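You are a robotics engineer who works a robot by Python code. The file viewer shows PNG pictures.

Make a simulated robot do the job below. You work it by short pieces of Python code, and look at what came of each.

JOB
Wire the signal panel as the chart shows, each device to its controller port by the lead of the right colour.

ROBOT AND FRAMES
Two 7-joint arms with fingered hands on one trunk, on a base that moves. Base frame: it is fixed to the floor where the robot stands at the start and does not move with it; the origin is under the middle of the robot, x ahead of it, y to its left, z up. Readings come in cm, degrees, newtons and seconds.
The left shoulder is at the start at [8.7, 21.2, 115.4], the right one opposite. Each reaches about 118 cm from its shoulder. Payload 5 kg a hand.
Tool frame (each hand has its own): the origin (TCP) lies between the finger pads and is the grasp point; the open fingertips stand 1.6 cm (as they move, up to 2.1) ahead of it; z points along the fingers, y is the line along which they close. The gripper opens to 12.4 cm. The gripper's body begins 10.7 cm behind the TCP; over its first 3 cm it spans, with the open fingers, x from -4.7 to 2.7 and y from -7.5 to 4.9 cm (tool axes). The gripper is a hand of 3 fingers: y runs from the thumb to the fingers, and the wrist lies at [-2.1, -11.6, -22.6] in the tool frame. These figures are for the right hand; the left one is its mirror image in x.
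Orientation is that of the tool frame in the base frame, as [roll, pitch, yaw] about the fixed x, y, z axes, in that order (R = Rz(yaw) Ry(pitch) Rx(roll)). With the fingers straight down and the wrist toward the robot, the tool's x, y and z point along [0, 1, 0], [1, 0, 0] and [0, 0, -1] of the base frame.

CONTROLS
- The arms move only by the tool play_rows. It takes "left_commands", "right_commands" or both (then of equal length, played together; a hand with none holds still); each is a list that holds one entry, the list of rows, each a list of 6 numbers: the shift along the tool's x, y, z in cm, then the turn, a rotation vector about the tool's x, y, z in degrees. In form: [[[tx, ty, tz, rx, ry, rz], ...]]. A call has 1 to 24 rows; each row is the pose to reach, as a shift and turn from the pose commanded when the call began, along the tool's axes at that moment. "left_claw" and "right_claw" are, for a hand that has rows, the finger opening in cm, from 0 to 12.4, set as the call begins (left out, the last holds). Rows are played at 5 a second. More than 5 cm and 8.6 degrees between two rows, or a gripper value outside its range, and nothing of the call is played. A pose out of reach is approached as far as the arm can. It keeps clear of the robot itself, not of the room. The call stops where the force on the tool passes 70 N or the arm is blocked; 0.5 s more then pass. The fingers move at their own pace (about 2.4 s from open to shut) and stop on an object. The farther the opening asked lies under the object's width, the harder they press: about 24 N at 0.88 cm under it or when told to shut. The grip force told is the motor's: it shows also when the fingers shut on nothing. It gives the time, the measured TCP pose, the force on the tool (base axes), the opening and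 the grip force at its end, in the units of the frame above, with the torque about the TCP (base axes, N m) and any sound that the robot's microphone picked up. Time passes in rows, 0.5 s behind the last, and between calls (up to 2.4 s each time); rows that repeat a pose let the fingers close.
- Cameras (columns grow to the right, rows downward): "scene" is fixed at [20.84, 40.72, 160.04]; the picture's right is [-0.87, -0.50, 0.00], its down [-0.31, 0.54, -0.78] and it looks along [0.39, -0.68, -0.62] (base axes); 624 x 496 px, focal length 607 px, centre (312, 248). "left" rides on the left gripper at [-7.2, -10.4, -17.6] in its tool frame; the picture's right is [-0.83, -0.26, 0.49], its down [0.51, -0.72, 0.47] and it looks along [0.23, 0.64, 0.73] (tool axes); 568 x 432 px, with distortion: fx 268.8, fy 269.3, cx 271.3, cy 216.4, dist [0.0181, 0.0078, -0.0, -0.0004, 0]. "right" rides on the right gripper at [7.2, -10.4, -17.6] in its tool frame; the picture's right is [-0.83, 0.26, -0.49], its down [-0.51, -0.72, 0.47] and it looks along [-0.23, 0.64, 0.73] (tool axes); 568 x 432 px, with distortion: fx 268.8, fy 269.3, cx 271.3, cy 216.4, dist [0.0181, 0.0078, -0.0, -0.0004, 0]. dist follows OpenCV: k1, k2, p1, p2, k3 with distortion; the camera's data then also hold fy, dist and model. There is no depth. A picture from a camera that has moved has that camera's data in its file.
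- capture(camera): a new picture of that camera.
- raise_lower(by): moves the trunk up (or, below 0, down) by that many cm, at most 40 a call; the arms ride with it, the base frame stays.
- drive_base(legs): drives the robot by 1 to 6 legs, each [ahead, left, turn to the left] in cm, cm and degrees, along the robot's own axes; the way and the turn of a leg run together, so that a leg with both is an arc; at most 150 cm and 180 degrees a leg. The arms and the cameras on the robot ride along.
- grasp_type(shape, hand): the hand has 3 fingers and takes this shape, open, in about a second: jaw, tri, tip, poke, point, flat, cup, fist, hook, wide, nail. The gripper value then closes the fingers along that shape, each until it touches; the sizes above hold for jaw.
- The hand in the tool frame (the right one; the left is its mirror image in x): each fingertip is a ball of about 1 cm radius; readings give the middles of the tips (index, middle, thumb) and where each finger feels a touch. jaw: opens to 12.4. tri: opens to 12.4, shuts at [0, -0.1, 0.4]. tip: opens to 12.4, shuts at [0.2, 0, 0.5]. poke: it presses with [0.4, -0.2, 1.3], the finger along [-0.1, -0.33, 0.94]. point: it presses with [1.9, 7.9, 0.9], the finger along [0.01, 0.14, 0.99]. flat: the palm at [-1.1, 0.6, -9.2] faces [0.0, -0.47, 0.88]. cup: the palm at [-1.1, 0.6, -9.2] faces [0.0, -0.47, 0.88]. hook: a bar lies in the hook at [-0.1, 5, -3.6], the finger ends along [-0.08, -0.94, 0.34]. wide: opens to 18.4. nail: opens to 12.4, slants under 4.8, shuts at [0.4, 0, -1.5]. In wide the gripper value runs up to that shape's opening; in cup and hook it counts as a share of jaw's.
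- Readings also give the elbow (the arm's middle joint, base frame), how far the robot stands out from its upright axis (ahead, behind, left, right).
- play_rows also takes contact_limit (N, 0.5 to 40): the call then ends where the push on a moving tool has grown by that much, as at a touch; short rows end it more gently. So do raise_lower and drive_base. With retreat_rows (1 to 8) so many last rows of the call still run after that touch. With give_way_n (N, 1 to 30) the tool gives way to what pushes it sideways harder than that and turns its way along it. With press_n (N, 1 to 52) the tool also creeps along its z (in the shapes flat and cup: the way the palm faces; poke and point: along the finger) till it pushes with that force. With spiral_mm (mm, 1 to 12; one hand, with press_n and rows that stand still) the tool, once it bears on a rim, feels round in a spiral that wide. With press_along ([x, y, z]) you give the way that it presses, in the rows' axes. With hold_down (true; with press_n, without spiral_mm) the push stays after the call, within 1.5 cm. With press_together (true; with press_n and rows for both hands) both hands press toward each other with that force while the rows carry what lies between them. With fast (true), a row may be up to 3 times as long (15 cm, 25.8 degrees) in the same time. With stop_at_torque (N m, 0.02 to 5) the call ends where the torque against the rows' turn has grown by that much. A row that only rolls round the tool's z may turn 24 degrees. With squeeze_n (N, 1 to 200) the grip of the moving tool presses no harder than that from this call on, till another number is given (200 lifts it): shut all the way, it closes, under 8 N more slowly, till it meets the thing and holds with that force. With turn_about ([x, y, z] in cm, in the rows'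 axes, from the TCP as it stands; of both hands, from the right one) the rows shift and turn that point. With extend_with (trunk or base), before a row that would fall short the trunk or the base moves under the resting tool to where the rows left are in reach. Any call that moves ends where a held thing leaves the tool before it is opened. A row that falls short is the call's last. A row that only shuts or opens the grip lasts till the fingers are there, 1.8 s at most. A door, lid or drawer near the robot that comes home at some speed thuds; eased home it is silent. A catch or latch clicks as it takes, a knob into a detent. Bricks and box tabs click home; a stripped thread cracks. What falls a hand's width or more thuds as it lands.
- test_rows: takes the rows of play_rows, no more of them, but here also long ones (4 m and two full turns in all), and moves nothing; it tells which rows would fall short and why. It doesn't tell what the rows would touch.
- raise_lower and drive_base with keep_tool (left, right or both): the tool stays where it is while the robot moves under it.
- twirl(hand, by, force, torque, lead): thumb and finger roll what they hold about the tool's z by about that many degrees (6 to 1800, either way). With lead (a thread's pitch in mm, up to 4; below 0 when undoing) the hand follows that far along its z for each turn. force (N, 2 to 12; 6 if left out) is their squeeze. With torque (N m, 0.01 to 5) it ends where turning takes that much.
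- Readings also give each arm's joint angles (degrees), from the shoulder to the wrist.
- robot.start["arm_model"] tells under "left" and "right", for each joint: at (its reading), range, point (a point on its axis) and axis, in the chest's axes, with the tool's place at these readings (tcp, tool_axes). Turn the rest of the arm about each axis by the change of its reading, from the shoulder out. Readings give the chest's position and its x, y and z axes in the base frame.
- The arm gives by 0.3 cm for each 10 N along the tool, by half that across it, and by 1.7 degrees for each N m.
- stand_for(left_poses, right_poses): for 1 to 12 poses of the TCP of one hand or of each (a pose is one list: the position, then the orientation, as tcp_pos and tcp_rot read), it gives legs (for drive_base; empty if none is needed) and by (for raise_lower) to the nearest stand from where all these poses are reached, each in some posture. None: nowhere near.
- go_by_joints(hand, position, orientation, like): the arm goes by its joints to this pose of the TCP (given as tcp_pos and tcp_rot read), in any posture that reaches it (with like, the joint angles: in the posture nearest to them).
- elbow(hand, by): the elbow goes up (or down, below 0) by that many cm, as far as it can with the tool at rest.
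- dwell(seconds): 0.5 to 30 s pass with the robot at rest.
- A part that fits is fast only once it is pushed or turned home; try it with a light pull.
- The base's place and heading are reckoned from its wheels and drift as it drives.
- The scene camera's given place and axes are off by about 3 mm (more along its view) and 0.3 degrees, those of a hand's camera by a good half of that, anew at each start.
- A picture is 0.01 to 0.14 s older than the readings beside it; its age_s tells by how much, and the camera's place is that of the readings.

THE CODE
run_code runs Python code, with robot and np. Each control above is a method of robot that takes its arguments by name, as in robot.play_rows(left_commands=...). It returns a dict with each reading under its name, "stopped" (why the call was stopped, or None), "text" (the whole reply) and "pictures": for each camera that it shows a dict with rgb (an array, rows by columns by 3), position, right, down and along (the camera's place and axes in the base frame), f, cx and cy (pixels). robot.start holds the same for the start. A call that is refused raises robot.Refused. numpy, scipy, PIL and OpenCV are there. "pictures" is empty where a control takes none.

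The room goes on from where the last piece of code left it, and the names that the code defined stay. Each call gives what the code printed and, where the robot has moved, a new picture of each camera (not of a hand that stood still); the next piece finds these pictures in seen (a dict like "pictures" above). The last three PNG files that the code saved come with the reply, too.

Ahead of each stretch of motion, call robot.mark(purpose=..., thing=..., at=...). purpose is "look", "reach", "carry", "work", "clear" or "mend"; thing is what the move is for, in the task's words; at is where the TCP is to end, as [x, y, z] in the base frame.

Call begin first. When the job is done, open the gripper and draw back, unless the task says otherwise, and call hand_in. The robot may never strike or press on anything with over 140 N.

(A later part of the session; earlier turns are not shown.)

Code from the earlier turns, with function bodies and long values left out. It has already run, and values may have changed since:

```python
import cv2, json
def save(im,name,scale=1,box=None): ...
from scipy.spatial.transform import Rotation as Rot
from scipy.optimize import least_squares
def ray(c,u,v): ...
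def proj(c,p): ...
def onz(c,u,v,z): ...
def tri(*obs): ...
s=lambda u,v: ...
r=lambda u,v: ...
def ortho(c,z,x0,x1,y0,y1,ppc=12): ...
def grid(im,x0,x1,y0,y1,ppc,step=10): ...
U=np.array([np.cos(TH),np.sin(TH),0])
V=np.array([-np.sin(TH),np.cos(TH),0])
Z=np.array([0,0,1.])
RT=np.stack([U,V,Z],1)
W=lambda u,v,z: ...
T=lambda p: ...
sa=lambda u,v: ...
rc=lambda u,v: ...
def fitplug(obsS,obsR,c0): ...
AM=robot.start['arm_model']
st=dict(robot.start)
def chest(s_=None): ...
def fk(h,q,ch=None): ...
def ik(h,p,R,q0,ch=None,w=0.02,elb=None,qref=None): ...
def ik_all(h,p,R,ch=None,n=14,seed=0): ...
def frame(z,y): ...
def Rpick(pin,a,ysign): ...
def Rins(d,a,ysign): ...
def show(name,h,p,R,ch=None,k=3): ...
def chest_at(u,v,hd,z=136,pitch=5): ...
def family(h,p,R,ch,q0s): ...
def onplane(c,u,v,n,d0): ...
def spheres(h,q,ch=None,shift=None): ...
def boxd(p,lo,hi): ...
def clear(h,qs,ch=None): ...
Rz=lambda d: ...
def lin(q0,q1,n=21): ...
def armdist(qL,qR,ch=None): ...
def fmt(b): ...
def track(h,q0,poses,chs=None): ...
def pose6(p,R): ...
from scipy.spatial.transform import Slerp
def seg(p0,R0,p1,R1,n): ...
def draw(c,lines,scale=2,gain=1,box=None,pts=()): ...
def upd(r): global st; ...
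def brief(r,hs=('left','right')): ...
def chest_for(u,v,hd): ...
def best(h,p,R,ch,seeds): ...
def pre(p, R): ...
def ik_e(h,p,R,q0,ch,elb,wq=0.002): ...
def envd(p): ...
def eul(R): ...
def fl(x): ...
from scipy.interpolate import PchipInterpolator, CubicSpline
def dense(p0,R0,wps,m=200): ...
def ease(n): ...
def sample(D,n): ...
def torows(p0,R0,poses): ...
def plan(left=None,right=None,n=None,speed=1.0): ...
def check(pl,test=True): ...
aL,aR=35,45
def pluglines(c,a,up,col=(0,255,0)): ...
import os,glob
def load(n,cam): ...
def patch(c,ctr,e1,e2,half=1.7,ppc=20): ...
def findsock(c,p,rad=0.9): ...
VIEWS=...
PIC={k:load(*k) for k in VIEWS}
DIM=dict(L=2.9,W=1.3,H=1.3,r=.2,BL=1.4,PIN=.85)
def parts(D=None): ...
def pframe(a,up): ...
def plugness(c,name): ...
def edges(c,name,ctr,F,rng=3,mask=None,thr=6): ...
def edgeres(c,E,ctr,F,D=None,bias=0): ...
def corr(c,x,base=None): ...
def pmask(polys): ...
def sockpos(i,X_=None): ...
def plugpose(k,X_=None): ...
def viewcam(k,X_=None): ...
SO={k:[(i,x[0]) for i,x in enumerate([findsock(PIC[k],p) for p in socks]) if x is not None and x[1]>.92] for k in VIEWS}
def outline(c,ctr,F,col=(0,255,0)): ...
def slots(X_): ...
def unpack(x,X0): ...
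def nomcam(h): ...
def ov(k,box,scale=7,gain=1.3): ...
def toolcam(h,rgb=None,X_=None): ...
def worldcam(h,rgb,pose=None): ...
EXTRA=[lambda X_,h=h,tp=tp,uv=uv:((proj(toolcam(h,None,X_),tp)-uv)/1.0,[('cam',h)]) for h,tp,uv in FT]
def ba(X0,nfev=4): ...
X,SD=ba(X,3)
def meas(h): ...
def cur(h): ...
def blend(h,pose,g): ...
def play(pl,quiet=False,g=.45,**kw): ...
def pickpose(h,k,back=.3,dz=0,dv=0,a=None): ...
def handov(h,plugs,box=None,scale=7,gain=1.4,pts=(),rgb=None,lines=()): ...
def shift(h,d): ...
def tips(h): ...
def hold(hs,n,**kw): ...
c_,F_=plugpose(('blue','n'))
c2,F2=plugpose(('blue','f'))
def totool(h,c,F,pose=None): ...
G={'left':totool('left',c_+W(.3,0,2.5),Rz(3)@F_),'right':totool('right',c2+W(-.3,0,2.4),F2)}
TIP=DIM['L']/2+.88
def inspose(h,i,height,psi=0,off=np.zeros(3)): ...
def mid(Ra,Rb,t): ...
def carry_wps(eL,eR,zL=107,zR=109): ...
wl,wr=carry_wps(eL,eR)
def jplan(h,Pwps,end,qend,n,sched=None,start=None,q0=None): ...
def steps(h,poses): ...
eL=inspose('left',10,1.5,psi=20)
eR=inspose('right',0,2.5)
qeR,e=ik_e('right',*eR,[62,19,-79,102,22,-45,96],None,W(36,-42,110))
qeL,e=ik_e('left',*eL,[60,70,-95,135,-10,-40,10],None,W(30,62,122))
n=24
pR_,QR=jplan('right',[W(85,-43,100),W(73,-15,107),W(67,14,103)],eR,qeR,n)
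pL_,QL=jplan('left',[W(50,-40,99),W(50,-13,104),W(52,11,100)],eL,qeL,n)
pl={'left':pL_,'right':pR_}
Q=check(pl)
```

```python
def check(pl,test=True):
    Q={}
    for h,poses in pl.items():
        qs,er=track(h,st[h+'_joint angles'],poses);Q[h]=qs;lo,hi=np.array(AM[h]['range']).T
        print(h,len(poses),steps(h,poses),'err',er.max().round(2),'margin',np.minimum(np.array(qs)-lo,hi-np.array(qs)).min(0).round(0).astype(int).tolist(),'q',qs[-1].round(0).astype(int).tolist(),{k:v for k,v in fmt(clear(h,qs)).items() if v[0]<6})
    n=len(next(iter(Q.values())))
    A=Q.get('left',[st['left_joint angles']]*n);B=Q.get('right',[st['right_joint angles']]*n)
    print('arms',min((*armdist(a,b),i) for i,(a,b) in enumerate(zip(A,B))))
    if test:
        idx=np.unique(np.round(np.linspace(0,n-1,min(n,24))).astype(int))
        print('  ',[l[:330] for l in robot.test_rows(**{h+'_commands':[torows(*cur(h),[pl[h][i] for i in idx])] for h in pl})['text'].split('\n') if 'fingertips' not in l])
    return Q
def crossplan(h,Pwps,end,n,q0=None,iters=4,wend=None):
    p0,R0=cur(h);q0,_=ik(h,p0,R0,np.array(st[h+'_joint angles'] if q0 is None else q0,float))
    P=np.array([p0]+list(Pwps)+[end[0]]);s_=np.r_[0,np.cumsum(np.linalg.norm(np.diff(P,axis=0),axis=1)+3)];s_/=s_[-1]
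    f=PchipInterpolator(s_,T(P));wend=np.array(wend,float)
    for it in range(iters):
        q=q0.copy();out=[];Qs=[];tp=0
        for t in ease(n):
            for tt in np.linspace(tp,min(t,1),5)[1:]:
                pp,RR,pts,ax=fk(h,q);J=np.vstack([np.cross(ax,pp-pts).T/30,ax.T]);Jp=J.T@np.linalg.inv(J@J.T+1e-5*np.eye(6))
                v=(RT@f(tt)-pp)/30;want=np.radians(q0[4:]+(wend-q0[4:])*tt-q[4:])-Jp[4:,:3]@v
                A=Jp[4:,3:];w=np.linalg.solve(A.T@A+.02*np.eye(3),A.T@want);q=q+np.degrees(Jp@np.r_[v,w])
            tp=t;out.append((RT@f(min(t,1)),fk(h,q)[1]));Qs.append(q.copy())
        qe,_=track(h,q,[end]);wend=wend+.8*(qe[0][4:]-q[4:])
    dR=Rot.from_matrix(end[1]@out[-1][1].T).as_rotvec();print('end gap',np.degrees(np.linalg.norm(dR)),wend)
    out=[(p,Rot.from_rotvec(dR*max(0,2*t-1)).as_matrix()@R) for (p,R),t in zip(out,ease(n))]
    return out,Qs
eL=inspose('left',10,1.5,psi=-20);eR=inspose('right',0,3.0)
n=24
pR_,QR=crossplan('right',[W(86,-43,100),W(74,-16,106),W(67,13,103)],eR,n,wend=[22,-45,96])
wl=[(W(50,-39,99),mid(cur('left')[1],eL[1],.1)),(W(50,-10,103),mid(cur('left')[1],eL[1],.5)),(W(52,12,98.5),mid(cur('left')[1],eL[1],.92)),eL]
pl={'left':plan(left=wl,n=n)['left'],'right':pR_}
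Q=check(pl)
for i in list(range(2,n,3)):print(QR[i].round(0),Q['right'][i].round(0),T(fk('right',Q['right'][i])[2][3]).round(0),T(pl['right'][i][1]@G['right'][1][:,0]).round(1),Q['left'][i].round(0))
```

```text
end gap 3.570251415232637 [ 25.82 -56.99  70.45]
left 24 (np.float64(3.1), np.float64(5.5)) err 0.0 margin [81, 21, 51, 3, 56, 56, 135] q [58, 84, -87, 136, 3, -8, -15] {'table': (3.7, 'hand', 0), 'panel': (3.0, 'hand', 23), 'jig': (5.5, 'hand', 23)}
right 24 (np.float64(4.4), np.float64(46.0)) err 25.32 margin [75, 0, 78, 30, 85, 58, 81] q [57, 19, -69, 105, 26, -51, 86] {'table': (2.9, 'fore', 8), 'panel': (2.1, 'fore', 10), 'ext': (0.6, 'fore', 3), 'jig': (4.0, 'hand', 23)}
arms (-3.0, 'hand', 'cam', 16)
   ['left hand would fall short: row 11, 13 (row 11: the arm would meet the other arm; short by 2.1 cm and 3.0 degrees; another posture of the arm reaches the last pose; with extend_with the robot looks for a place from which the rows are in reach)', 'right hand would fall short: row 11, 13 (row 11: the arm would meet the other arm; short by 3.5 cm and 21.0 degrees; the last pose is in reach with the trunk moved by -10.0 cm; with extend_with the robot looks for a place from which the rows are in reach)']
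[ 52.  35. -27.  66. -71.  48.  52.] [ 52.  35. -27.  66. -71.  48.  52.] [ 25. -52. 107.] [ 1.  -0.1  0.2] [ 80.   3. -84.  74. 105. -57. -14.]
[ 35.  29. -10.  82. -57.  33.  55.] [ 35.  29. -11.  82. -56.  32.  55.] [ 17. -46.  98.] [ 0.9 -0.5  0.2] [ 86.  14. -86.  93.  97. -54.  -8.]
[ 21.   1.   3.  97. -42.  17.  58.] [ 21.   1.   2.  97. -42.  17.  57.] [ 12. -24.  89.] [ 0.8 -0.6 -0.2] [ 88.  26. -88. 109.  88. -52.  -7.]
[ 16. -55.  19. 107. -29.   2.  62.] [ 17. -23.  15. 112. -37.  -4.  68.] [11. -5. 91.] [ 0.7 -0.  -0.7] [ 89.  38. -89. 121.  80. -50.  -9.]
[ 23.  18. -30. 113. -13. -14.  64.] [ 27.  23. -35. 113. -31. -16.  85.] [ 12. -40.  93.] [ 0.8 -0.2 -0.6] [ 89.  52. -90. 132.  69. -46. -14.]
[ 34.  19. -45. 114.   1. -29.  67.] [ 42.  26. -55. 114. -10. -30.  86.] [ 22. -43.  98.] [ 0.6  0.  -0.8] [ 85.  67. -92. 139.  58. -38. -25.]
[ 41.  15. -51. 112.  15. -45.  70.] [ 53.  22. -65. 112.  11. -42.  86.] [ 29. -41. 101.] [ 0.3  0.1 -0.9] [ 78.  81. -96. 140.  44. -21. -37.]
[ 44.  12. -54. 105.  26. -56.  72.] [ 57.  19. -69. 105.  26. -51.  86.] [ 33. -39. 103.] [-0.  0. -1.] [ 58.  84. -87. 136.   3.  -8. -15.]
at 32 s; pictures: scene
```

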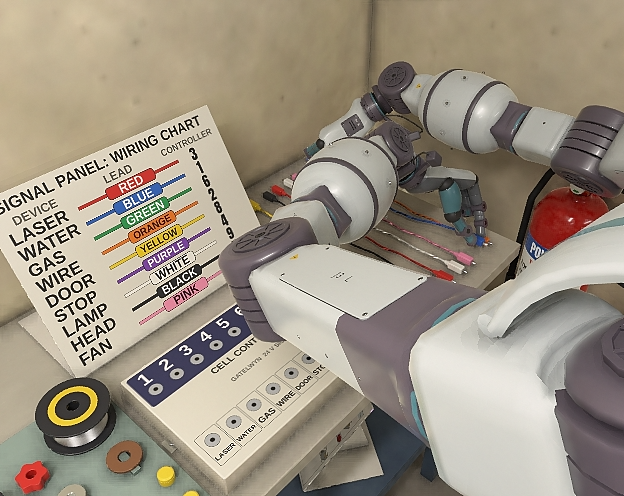

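```python
eL=inspose('left',10,1.3,psi=-15);eRf=inspose('right',0,2.5)
eR=(W(73,-11,104),mid(cur('right')[1],eRf[1],.45))
wl=[(W(50,-39,98),mid(cur('left')[1],eL[1],.1)),(W(50.5,-10,102),mid(cur('left')[1],eL[1],.5)),(W(52,12,98),mid(cur('left')[1],eL[1],.92)),eL]
wr=[(W(87,-43.5,99),mid(cur('right')[1],eR[1],.15)),(W(79,-30,104),mid(cur('right')[1],eR[1],.6)),eR]
pl=plan(left=wl,right=wr,n=22)
Q=check(pl)
print([round(np.linalg.norm(a[0]-b[0])) for a,b in zip(pl['left'],pl['right'])],[T(fk('right',q)[2][3]).round(0).tolist() for q in Q['right'][::3]])
qe,e=ik_e('right',*eRf,[62,19,-79,102,22,-45,96],None,W(36,-44,114));qs=lin(Q['right'][-1],qe)
print(qe.round(0),fmt(clear('right',qs)),[T(fk('right',q)[0]).round(0).tolist() for q in qs[::4]])
print(proj(worldcam('left',None,eL),sockpos(0)+Z*3),proj(worldcam('left',None,eL),sockpos(10)),proj(worldcam('right',None,eR),sockpos(10)),proj(worldcam('right',None,eRf),sockpos(0)))
```

```text
left 22 (np.float64(3.3), np.float64(5.9)) err 0.01 margin [80, 22, 51, 2, 57, 56, 150] q [59, 83, -90, 137, -12, -15, 1] {'table': (3.7, 'hand', 0), 'panel': (2.8, 'hand', 21), 'jig': (5.9, 'hand', 21)}
right 22 (np.float64(2.3), np.float64(3.8)) err 0.0 margin [103, 53, 98, 38, 46, 56, 1] q [59, 35, -49, 106, -118, 52, 171] {'table': (3.5, 'hand', 0), 'ext': (2.2, 'up', 16)}
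arms (5.1, 'hand', 'fore', 1)
   ['every row is in reach']
[41, 40, 40, 39, 38, 37, 37, 36, 36, 35, 35, 35, 35, 34, 34, 34, 34, 35, 35, 35, 34, 34] [[33.0, -49.0, 113.0], [30.0, -53.0, 113.0], [27.0, -55.0, 114.0], [26.0, -57.0, 114.0], [25.0, -57.0, 113.0], [25.0, -56.0, 112.0], [27.0, -54.0, 111.0], [28.0, -51.0, 109.0]]
[ 73.  22. -88. 105.  23. -43. 107.] {'table': (7.7, 'hand', 20), 'panel': (4.0, 'hand', 20), 'ext': (3.3, 'up', 0), 'jig': (3.9, 'hand', 20)} [[73.0, -11.0, 104.0], [68.0, 3.0, 110.0], [66.0, 11.0, 116.0], [69.0, 15.0, 116.0], [70.0, 17.0, 108.0], [65.0, 17.0, 95.0]]
[294.8  396.25] [315.7  266.09] [-117.    126.81] [273.98 299.33]
at 32 s; pictures: scene
```

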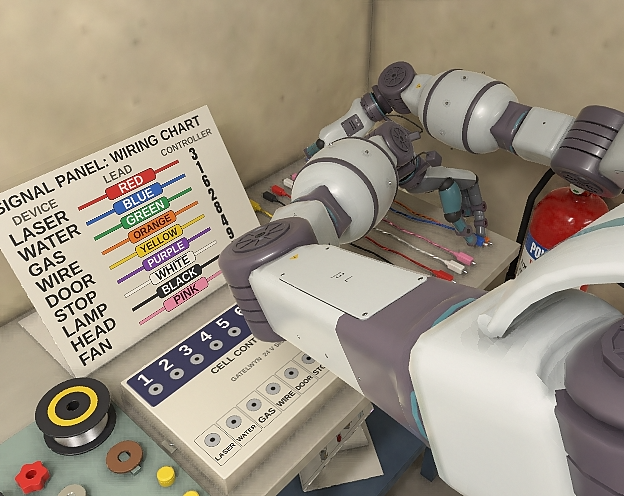

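```python
eR=(W(74,-8,104),mid(cur('right')[1],eRf[1],.22))
wr=[(W(87,-43.5,99),mid(cur('right')[1],eR[1],.15)),(W(79,-29,104),mid(cur('right')[1],eR[1],.6)),eR]
pl=plan(left=wl,right=wr,n=22)
Q=check(pl)
qs=lin(Q['right'][-1],qe);print([T(fk('right',q)[0]).round(0).tolist() for q in qs[::4]],[T(fk('right',q)[2][3]).round(0).tolist() for q in Q['right'][::3]])
```

```text
left 22 (np.float64(3.3), np.float64(5.9)) err 0.01 margin [80, 22, 51, 2, 57, 56, 150] q [59, 83, -90, 137, -12, -15, 1] {'table': (3.7, 'hand', 0), 'panel': (2.8, 'hand', 21), 'jig': (5.9, 'hand', 21)}
right 22 (np.float64(2.4), np.float64(2.1)) err 0.0 margin [104, 53, 96, 38, 42, 56, 25] q [60, 32, -51, 106, -122, 54, 147] {'table': (3.5, 'hand', 0), 'ext': (2.2, 'up', 14)}
arms (5.2, 'hand', 'fore', 1)
   ['every row is in reach']
[[74.0, -8.0, 104.0], [68.0, 6.0, 109.0], [65.0, 14.0, 115.0], [67.0, 17.0, 116.0], [70.0, 18.0, 108.0], [65.0, 17.0, 95.0]] [[33.0, -49.0, 112.0], [30.0, -53.0, 113.0], [27.0, -56.0, 113.0], [25.0, -57.0, 113.0], [25.0, -56.0, 113.0], [26.0, -55.0, 112.0], [28.0, -52.0, 110.0], [30.0, -49.0, 109.0]]
at 32 s; pictures: scene
```

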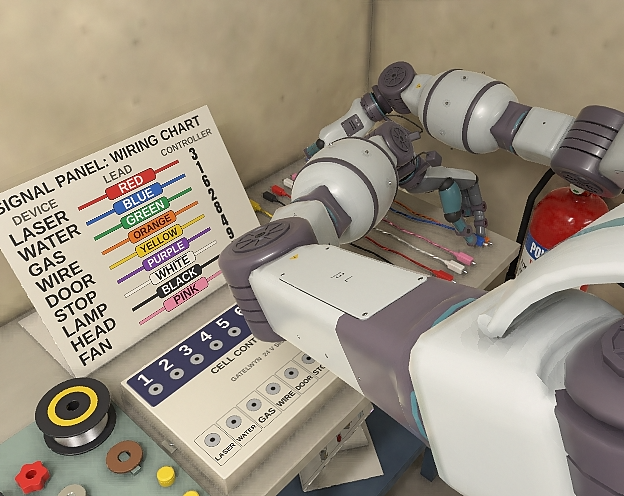

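```python
robot.mark(purpose='carry',thing='blue lead',at=fl(eL[0]))
r_=play(pl)
def held(h,pose=None):
    p,R=pose or cur(h);return p+R@G[h][0],R@G[h][1]
def ring(i,r_=1.05,col=(255,255,0)):
    P=[sockpos(i)+r_*(np.cos(a)*U+np.sin(a)*V) for a in np.linspace(0,2*np.pi,17)];return [(a,b,col) for a,b in zip(P,P[1:])]
save(np.hstack([handov('left',[held('left')],box=(240,215,350,325),lines=ring(10)+ring(9)+ring(11)),handov('right',[held('right')])]),'a.png')
```

```text
stop: None t 36.5
  l tcp [52.13 14.32 94.14] d [-0.19 -0.19  0.09] [-0.1 -0.   0.1] F [0.5 0.4 0.4] w 0.86 gf 6.3 q [57, 83, -88, 138, -10, -15, 0] elb [ 23.  66. 129.]
  r tcp [ 74.07  -8.01 103.73] d [ 0.07 -0.01 -0.27] [-0.1 -0.1  0.2] F [ 0.   0.7 -0.3] w 0.85 gf 6.3 q [60, 32, -50, 106, -122, 54, 146] elb [ 30. -49. 108.]
   ['left_touch: [[-0.33, 0.69, 0.5], -, [-0.1, -0.66, 0.39]]', 'right_touch: [[0.25, 0.73, 0.59], -, [0.09, -0.81, 0.4]]']
at 37 s; pictures: scene, right, left, a.png
```

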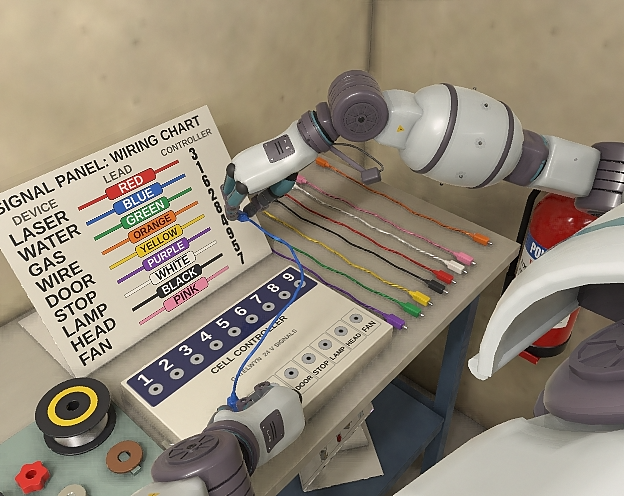

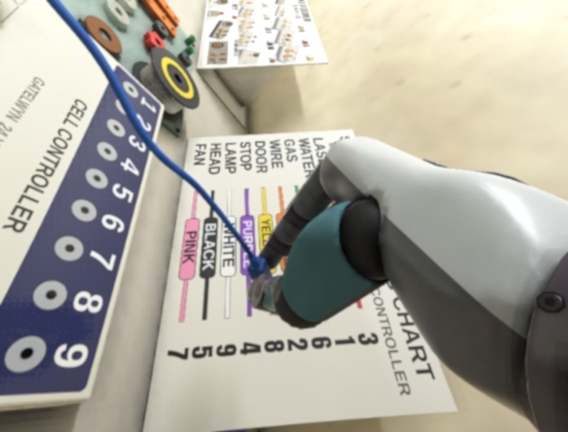

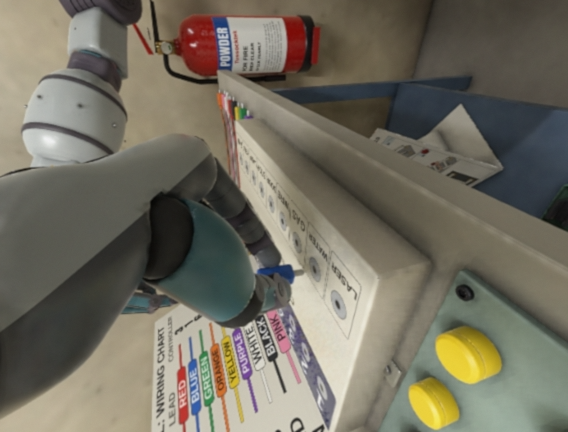

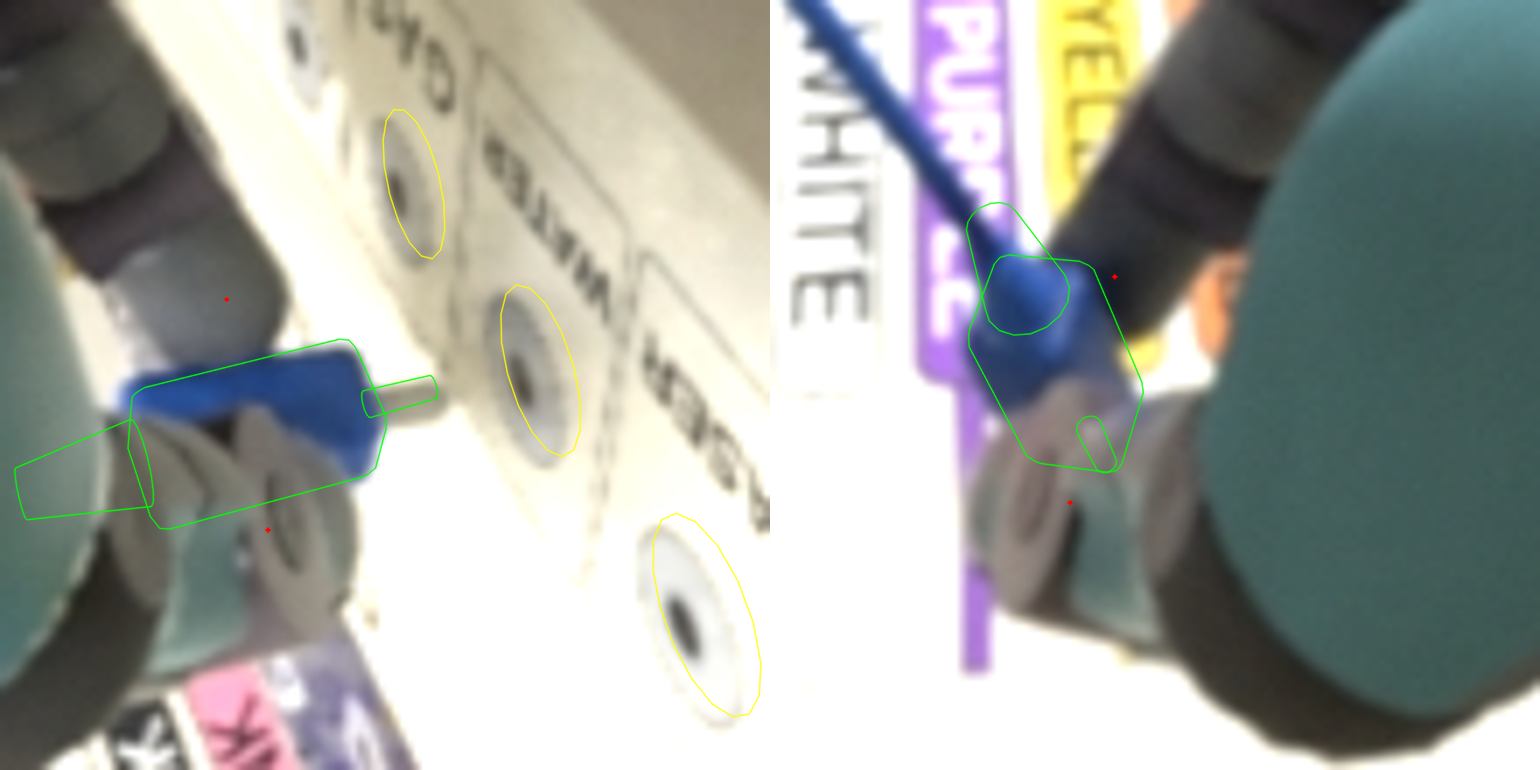

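```python
NV=[100]
def snap(h): return robot.capture(camera=h)['pictures'][h]
def addview(h,pic=None,ids=range(18),thr=.92,plugs=False):
    pic=pic or snap(h);NV[0]+=1;k=(NV[0],h)
    c=toolcam(h,pic['rgb'],dict(cam={h:np.zeros(6)}));p,R=cur(h)
    for a in('right','down','along'):c[a]=R@c[a]
    c['position']=p+R@c['position'];PIC[k]=c;VIEWS[k]='C';X['view'][k]=np.zeros(6)
    cc=viewcam(k);o={i:findsock(cc,sockpos(i)) for i in ids}
    SO[k]=[(i,x[0]) for i,x in o.items() if x is not None and x[1]>thr]
    print(k,[(i,round(float(x[1]),2),*T(x[2]-sockpos(i))[:2].round(2).tolist()) for i,x in o.items() if x is not None and x[1]>thr]);return k
kL=addview('left');kR=addview('right')
X,SD=ba(X,3)
for k in('cam','panel','pz'):print(k,X[k],'\n   sd',SD[k])
print(X['view'][kL],X['view'][kR],[e(X)[0] for e in EXTRA])
for k in(kL,kR):print([(i,(proj(viewcam(k),sockpos(i))-uv).round(1).tolist()) for i,uv in SO[k]])
HM={'left':pmask([[(0,130),(215,130),(240,215),(253,255),(254,273),(261,273.5),(269,274.5),(274,271),(280,272),(284,277),(290,282),(293,289),(292,305),(240,345),(0,420)]]),
    'right':pmask([[(330,130),(568,130),(568,432),(310,345),(246,312),(246,290),(249,281),(255,276.5),(263,272),(269,275),(281,274),(288,255)]])}
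def fithand(h,name,G0,rgb,sig=(.3,.07,.08,3,1.5,4),others=(),pts=(),rng=(3,2,1.5)):
    "plug pose in the tool frame; sig: along, across, up (cm), roll, pitch, yaw (deg)"
    c=toolcam(h,rgb);x=np.zeros(6);sig=np.array(sig,float)
    def pose(x):return G0[0]+G0[1]@x[:3],G0[1]@Rot.from_rotvec(np.radians(x[3:])).as_matrix()
    cams=[(c,HM[h])]+list(others)
    for r_ in rng:
        Es=[edges(cc,name,*pose(x),rng=r_,mask=m,thr=4) for cc,m in cams]
        def res(x):
            o=[edgeres(cc,E,*pose(x))/.8 for (cc,m),E in zip(cams,Es) if len(E)]
            o=[np.sign(r)*np.sqrt(2*np.log1p(r*r/2)) for r in o]
            g,F=pose(x)
            return np.concatenate(o+[(proj(cc,g+F[:,0]*d)-uv)/s_ for cc,d,uv,s_ in pts]+[x/sig])
        f=least_squares(res,x,x_scale=sig);x=f.x
    print(h,'fit',x,'n',[len(E) for E in Es],'rms',np.sqrt(np.mean(f.fun**2)).round(2));return pose(x)
PPl,PPr=load(*(sorted(int(f[5:8]) for f in glob.glob('pics/*left.png'))[-1],'left')),None
def nominal(h,back=.3):
    a=np.radians(aL if h=='left' else aR);ax=np.array([-np.cos(a),0,np.sin(a)]);dn=np.array([np.sin(a),0,np.cos(a)])
    t=np.array(st[h+'_fingertips'])[[0,2]].mean(0)
    return t+dn*.64+ax*back,pframe(ax,-dn)
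G0={h:nominal(h) for h in('left','right')};print(G0['left'][0],G0['right'][0])
for h,k in(('left',kL),('right',kR)):G[h]=fithand(h,'blue',G0[h],PIC[k]['rgb'])
save(np.hstack([handov('left',[held('left')],box=(240,215,350,325),lines=ring(10)+ring(9)+ring(11),gain=1.1),handov('right',[held('right')])]),'a.png')
```

```text
(101, 'left') [(9, 0.99, 0.54, -0.3)]
(102, 'right') [(0, 0.98, 0.09, 0.37), (2, 0.99, 0.05, 0.27), (3, 0.99, 0.03, 0.23), (4, 0.99, 0.01, 0.17), (5, 0.99, -0.0, 0.13), (6, 0.98, -0.03, 0.08), (7, 0.98, -0.04, 0.03), (8, 0.97, -0.07, -0.02)]
med 0.22687012334408113
cam {'scene': array([-0.  , -0.44, -0.28, -0.18,  0.06,  0.3 ]), 'left': array([ 0.17,  0.03,  0.06, -0.17, -0.07, -0.12]), 'right': array([ 0.11,  0.02, -0.18,  0.05,  0.01, -0.29])} 
   sd {'scene': array([0.16, 0.1 , 0.15, 0.04, 0.08, 0.06]), 'left': array([0.08, 0.07, 0.07, 0.1 , 0.13, 0.11]), 'right': array([0.07, 0.07, 0.08, 0.08, 0.08, 0.07])}
panel [65.78 18.05 90.02 -0.43  3.8  12.49] 
   sd [0.08 0.08 0.05 0.08 0.01 0.02]
pz [86.75] 
   sd [0.06]
[ 0.02 -0.03  0.    0.02  0.01 -0.01] [-0.06  0.04  0.09 -0.   -0.06 -0.11] [array([0.8 , 0.93]), array([-0.05,  0.5 ])]
[(9, [0.0, -0.0])]
[(0, [-0.1, -0.0]), (2, [-0.1, 0.0]), (3, [-0.1, 0.1]), (4, [-0.0, 0.1]), (5, [-0.1, 0.1]), (6, [0.0, 0.0]), (7, [0.0, -0.1]), (8, [0.2, -0.1])]
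[-0.09 -0.12  1.14] [ 0.41 -0.11  1.09]
left fit [-0.2   0.03  0.04 -0.04 -0.21 -2.65] n [38] rms 0.39
right fit [-0.29  0.04  0.07  1.12  0.65 -1.82] n [23] rms 0.5
at 37 s; pictures: a.png
```

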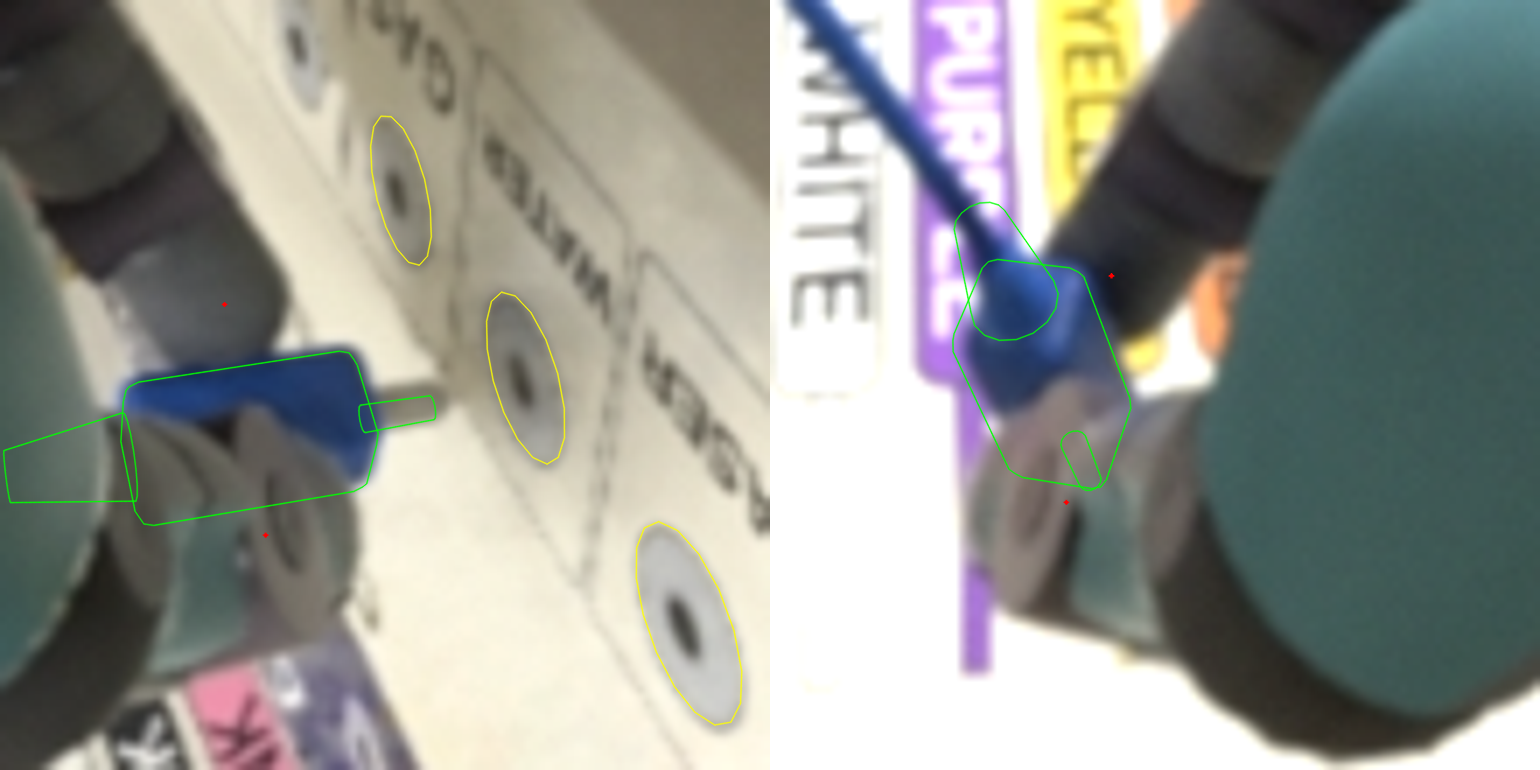

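```python
DIM['PIN']=.95;TIP=DIM['L']/2+.95
def nominal(h,back=.45):
    a=np.radians(aL if h=='left' else aR);ax=np.array([-np.cos(a),0,np.sin(a)]);dn=np.array([np.sin(a),0,np.cos(a)])
    t=np.array([-.14,-.05,.45]) if h=='left' else np.array([.16,-.07,.43])
    return t+dn*.56+ax*back,pframe(ax,-dn)
G['left']=fithand('left','blue',nominal('left'),PIC[kL]['rgb'],pts=[(toolcam('left'),TIP,np.array([240+444.5/7-.5,215+403.5/7-.5]),.6)])
def tippos(h,m=False):
    c_,F_=held(h,meas(h) if m else None);return c_+F_[:,0]*TIP
def alignpose(h,i,height,off=np.zeros(3)):
    g,Fg=G[h];R=cur(h)[1];a=R@Fg[:,0];ax=np.cross(a,-Z)
    R=Rot.from_rotvec(ax/max(np.linalg.norm(ax),1e-9)*np.arccos(np.clip(-a[2],-1,1))).as_matrix()@R
    return sockpos(i)+off+Z*height-R@(g+Fg[:,0]*TIP),R
print(T(tippos('left')-sockpos(10)),T(held('left')[1][:,0]))
robot.mark(purpose='work',thing='blue plug into WATER',at=fl(alignpose('left',10,-.95)[0]))
pl={'left':[alignpose('left',10,z) for z in(.8,.45,.25,.05,-.15,-.4,-.7,-.95)]}
r_=play(pl,contact_limit=3);print(T(tippos('left')-sockpos(10)),st['left_torque'])
def insov(h,i,scale=8):
    c=worldcam(h,None);uv=proj(c,sockpos(i)+Z*1.2);b=(uv[0]-45,uv[1]-40,uv[0]+45,uv[1]+40)
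    rgb=snap(h)['rgb']
    return np.hstack([handov(h,[held(h)],box=b,lines=ring(i),gain=1.1,scale=scale,rgb=rgb),draw(worldcam(h,rgb),[],scale,1.1,b)])
save(insov('left',10),'a.png')
```

```text
left fit [-0.28 -0.04 -0.01  0.88 -0.17 -2.13] n [38] rms 0.43
[-0.12  0.18  1.2 ] [ 0.02  0.09 -1.  ]
stop: stopped in row 7 (left hand): the force on the tool changed by as much as was asked; the commanded pose now lies on the row's line, as far along as the tool got t 38.5
  l tcp [52.5  14.45 92.81] d [ 0.08 -0.05  0.85] [ 0.2 -0.1 -0. ] F [-0.1 -1.4 -0.2] w 1.01 gf 9.0 q [49, 83, -81, 134, -36, -10, 26] elb [ 23.  66. 128.]
   ['left_touch: [[-0.26, 0.75, 0.47], -, [-0.12, -0.73, 0.45]]', 'right_touch: [[0.21, 0.71, 0.47], -, [0.15, -0.67, 0.41]]', "stopped in row 7 (left hand): the force on the tool changed by as much as was asked; the commanded pose now lies on the row's line, as far along as the tool got"]
[ 0.09 -0.04 -0.09] [0.01, 0.08, 0.01]
at 38 s; pictures: scene, left, a.png
```

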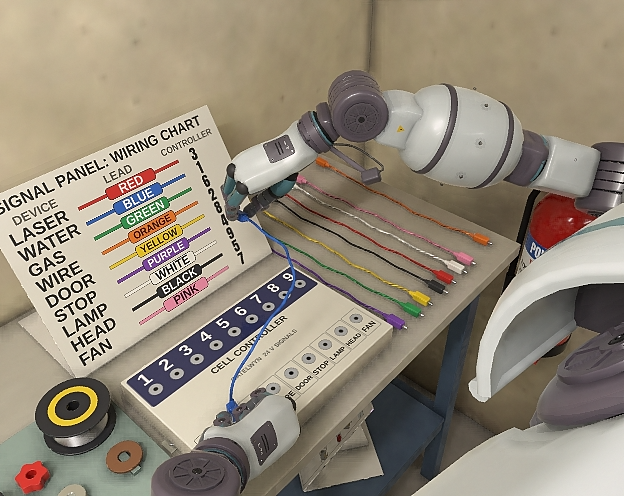

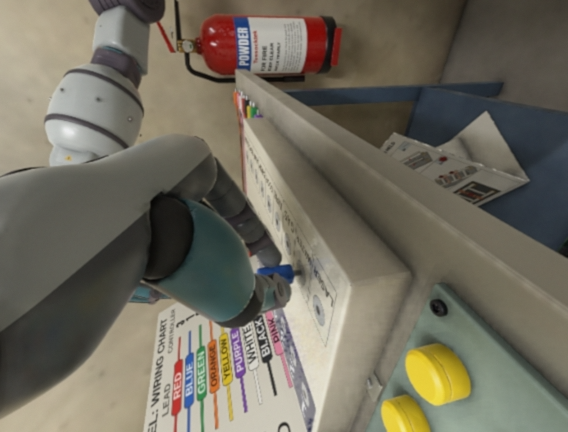

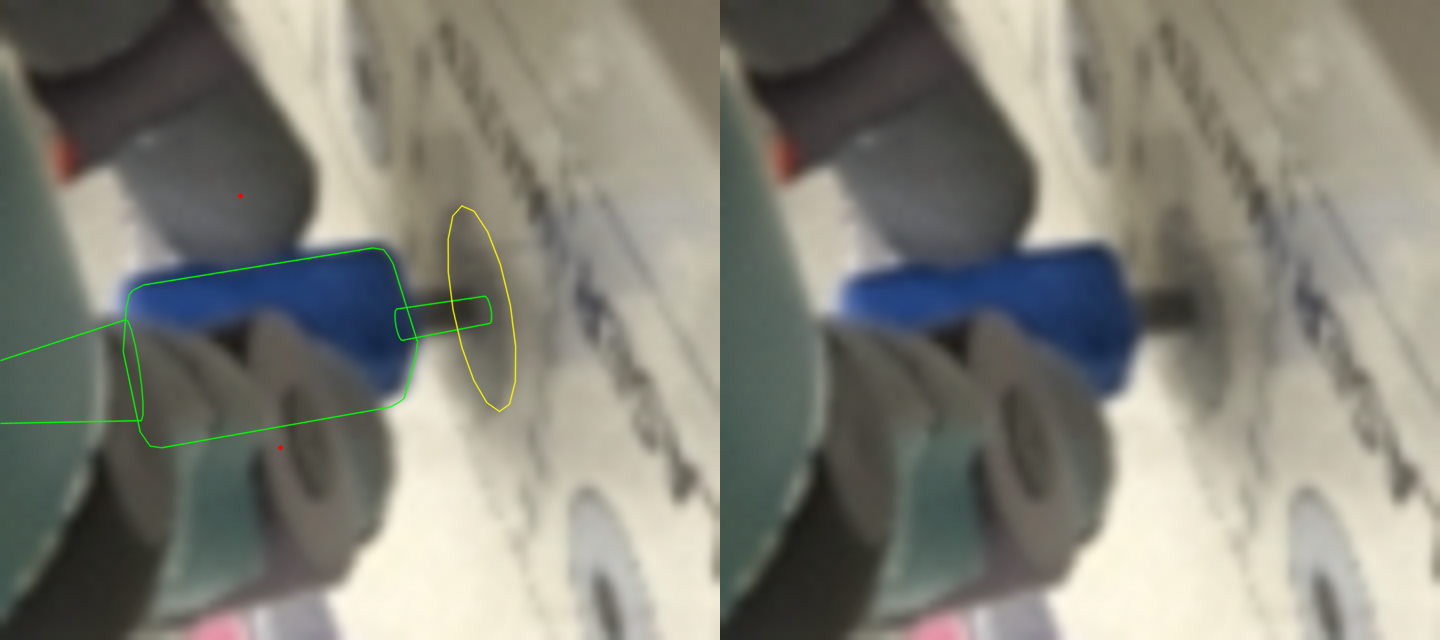

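```python
def down(h): return fl(-Z@cur(h)[1])
r_=hold(['left'],8,press_n=7,press_along=down('left'));print(T(tippos('left')-sockpos(10)),st['left_torque'],st['left_fingertips'])
save(insov('left',10),'a.png')
```

```text
stop: None t 40.2
  l tcp [52.29 14.45 92.51] d [-0.21 -0.01 -0.3 ] [-0.1 -0.1  0. ] F [-1.9 -0.2  6.4] w 1.02 gf 13.7 q [48, 83, -80, 134, -37, -10, 27] elb [ 23.  66. 128.]
   ['left_mean force: [-1.06, -0.09, 4.44]', 'left_touch: [[-0.19, 0.73, 0.52], -, [0.08, -0.7, 0.38]]', 'right_mean force: [-0.18, 0.11, -0.01]', 'right_touch: [[0.2, 0.68, 0.45], -, [0.12, -0.73, 0.43]]']
[-0.12 -0.05 -0.39] [-0.04, -0.02, -0.01] [[-0.32, 1.39, 0.61], [1.25, -0.15, -7.09], [-0.02, -1.46, 0.37]]
at 40 s; pictures: scene, a.png
```

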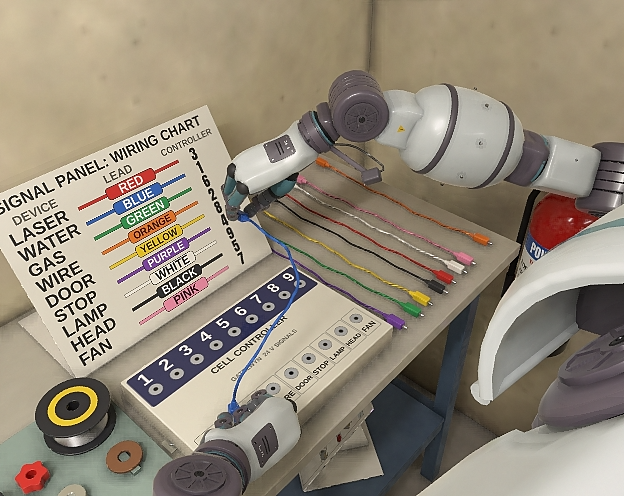

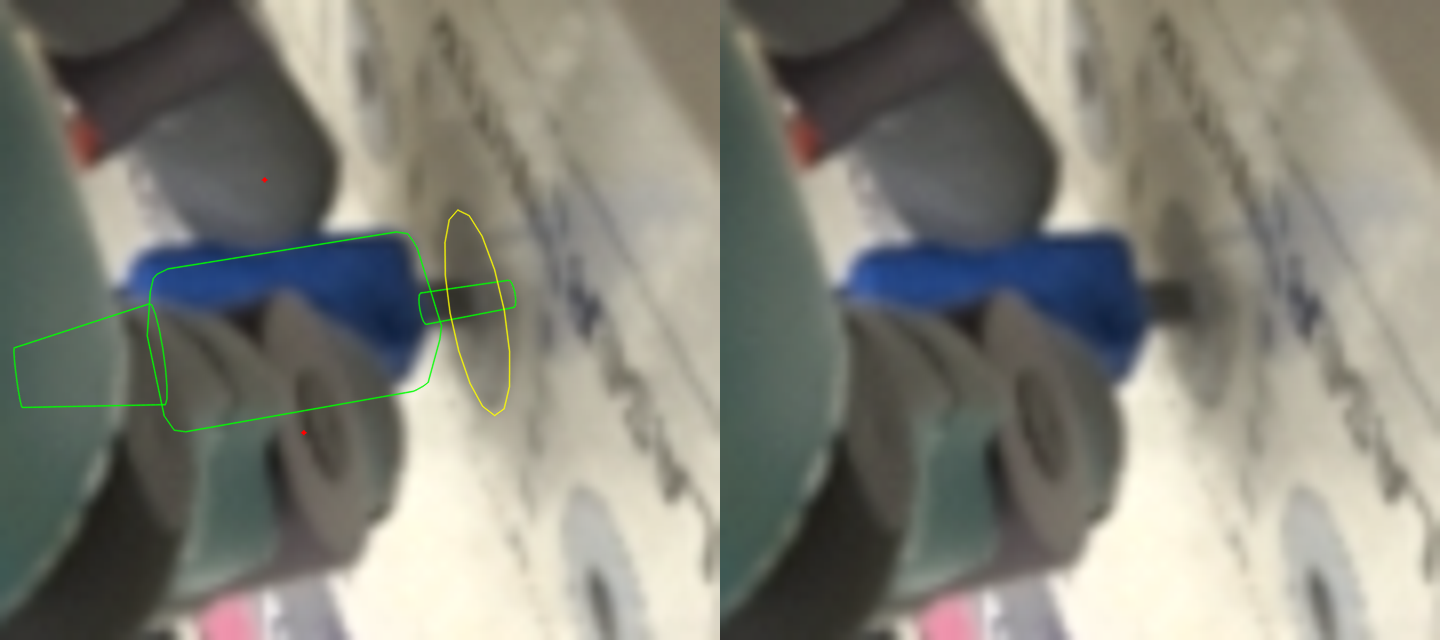

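```python
def pivot(h,G0,deg,slide=0):
    t=np.array([-.14,-.05,.45]) if h=='left' else np.array([.16,-.07,.43])
    M=Rot.from_rotvec(np.radians(deg)*G0[1][:,1]).as_matrix();return t+M@(G0[0]-t)+G0[1][:,0]*slide,M@G0[1]
def fitpivot(h,name,G0,rgb,others=(),pts=(),rng=(4,2.5,1.5),sig=(.3,.04,.05,2,10,2),x0=None):
    c=toolcam(h,rgb);sig=np.array(sig,float);x=np.zeros(6) if x0 is None else np.array(x0,float)
    t=np.array([-.14,-.05,.45]) if h=='left' else np.array([.16,-.07,.43])
    def pose(x):
        M=Rot.from_rotvec(G0[1]@np.radians(x[3:])).as_matrix();return t+M@(G0[0]+G0[1]@x[:3]-t),M@G0[1]
    cams=[(c,HM[h])]+list(others)
    for r_ in rng:
        Es=[edges(cc,name,*pose(x),rng=r_,mask=m,thr=4) for cc,m in cams]
        def res(x):
            o=[edgeres(cc,E,*pose(x))/.8 for (cc,m),E in zip(cams,Es) if len(E)]
            o=[np.sign(r)*np.sqrt(2*np.log1p(r*r/2)) for r in o];g,F=pose(x)
            return np.concatenate(o+[(proj(cc,g+F[:,0]*d)-uv)/s_ for cc,d,uv,s_ in pts]+[x/sig])
        f=least_squares(res,x,x_scale=sig);x=f.x
    print(h,'pivot fit',x,'n',[len(E) for E in Es],'rms',np.sqrt(np.mean(f.fun**2)).round(2));return pose(x)
Gb=G['left'];G['left']=fitpivot('left','blue',Gb,snap('left')['rgb'])
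print(T(held('left')[1][:,0]),T(tippos('left')-sockpos(10)))
save(insov('left',10),'a.png')
```

```text
left pivot fit [-0.16  0.02  0.03  0.55  1.05 -0.9 ] n [36] rms 0.62
[ 0.03  0.01 -1.  ] [-0.1  -0.04 -0.22]
at 40 s; pictures: a.png
```

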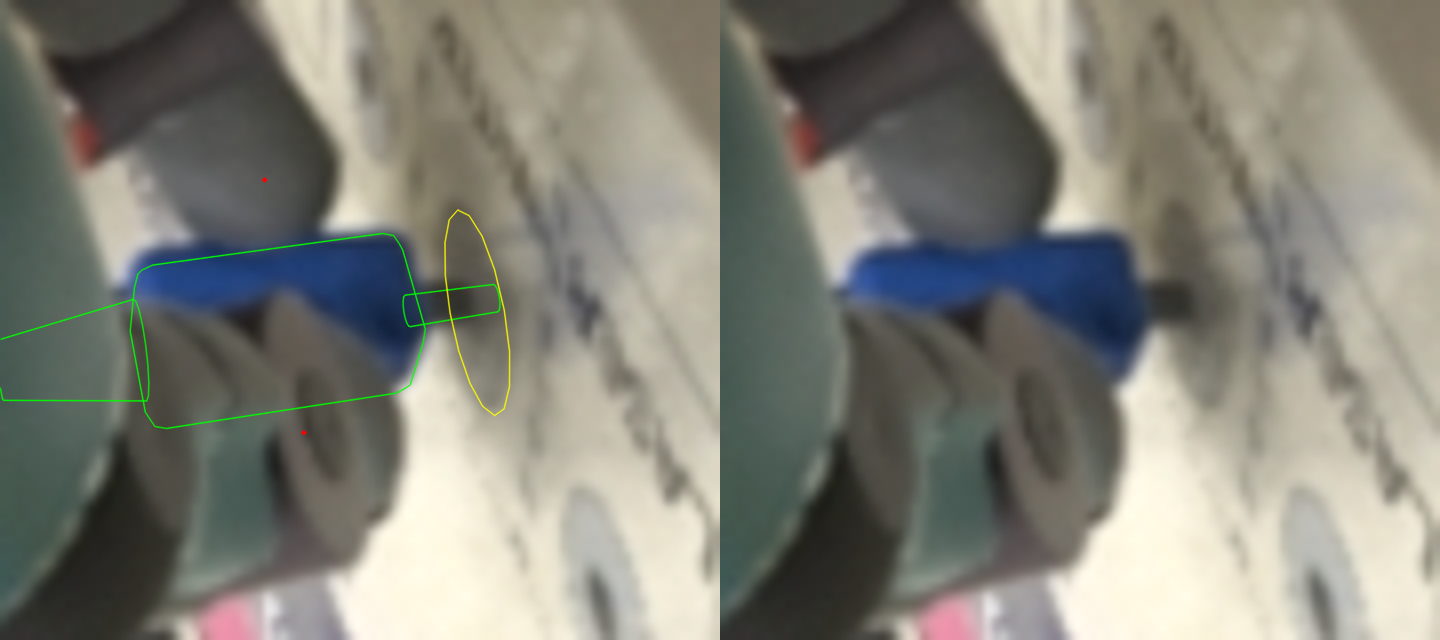

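```python
def edgeview(h,name,Gx,rgb,box=(245,252,315,302),scale=11,rng=3):
    c=toolcam(h,rgb);im=draw(c,outline(c,*Gx),scale,1.5,box)
    for e in edges(c,name,*Gx,rng=rng,mask=HM[h],thr=4):cv2.circle(im,(int((e[1]-box[0]+.5)*scale),int((e[2]-box[1]+.5)*scale)),2,(255,0,0),-1)
    return im
rgb=snap('left')['rgb']
save(np.hstack([edgeview('left','blue',Gb,PIC[kL]['rgb']),edgeview('left','blue',G['left'],rgb)]),'a.png')
def scenecam(): return corr(snap('scene'),X['cam']['scene'])
c=scenecam();uv=proj(c,sockpos(10)+Z*2);b=(uv[0]-30,uv[1]-40,uv[0]+30,uv[1]+20)
save(np.hstack([draw(c,outline(c,*held('left')),11,1.2,b),draw(c,[],11,1.2,b)]),'b.png')
```

```text
at 40 s; pictures: a.png, b.png
```

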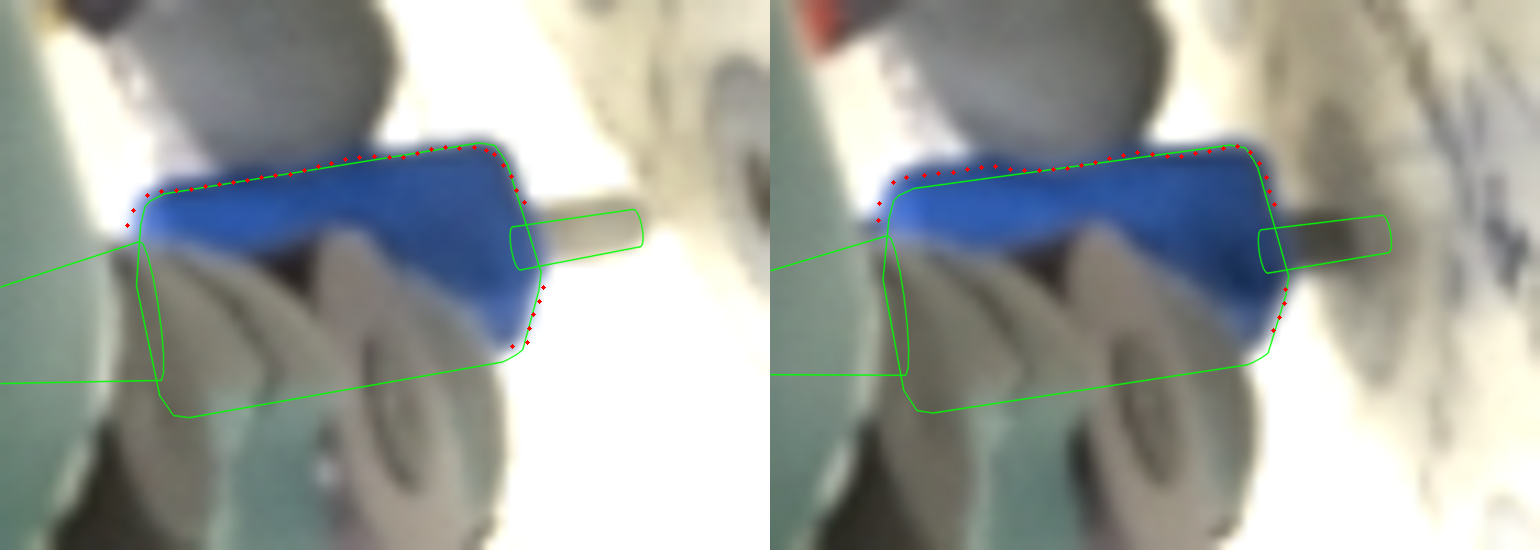

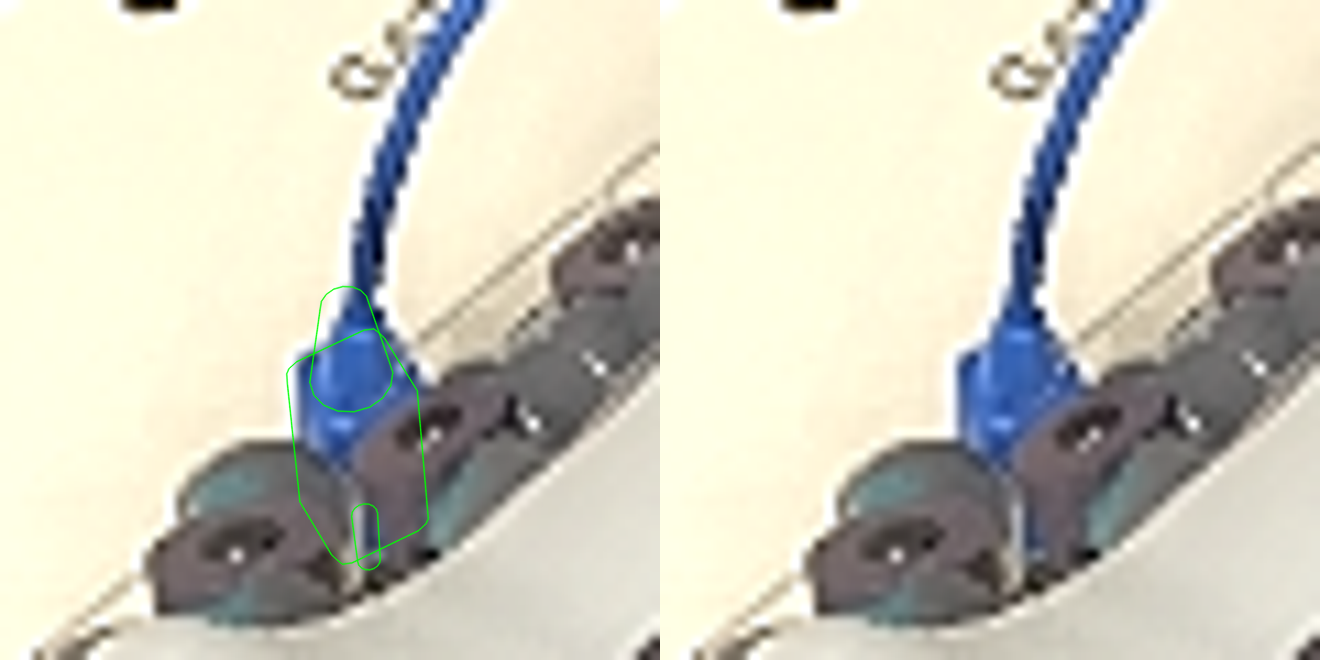

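```python
def fwd(h):
    z=cur(h)[1][:,2].copy();z[2]=0;return z/np.linalg.norm(z)
def pdir(h,k=.15):
    d=-Z+k*fwd(h);return fl(d/np.linalg.norm(d)@cur(h)[1])
pl={'left':[shift('left',fwd('left')*x) for x in(.1,.2,.2,.2,.2,.2,.2,.2)]}
r_=play(pl,press_n=12,press_along=pdir('left'));G['left']=Gb;print(T(tippos('left')-sockpos(10)),st['left_torque'],st['left_fingertips'])
save(insov('left',10),'a.png')
```

```text
stop: None t 42.4
  l tcp [52.42 14.39 92.21] d [-0.06  0.   -0.3 ] [ 0.1 -0.2  0.1] F [-4.3  1.  12.5] w 0.95 gf 14.2 q [48, 82, -80, 134, -37, -10, 27] elb [ 23.  66. 128.]
   ['left_mean force: [-3.36, 1.43, 10.37]', 'left_touch: [[-0.14, 0.69, 0.52], -, [0.0, -0.67, 0.26]]', 'right_mean force: [0.01, -0.24, 0.08]', 'right_touch: [[0.24, 0.76, 0.47], -, [0.08, -0.7, 0.43]]']
[ 0.03 -0.1  -0.69] [0.01, -0.02, 0.0] [[-0.32, 1.39, 0.61], [1.25, -0.15, -7.09], [0.1, -1.44, 0.3]]
at 42 s; pictures: scene, a.png
```

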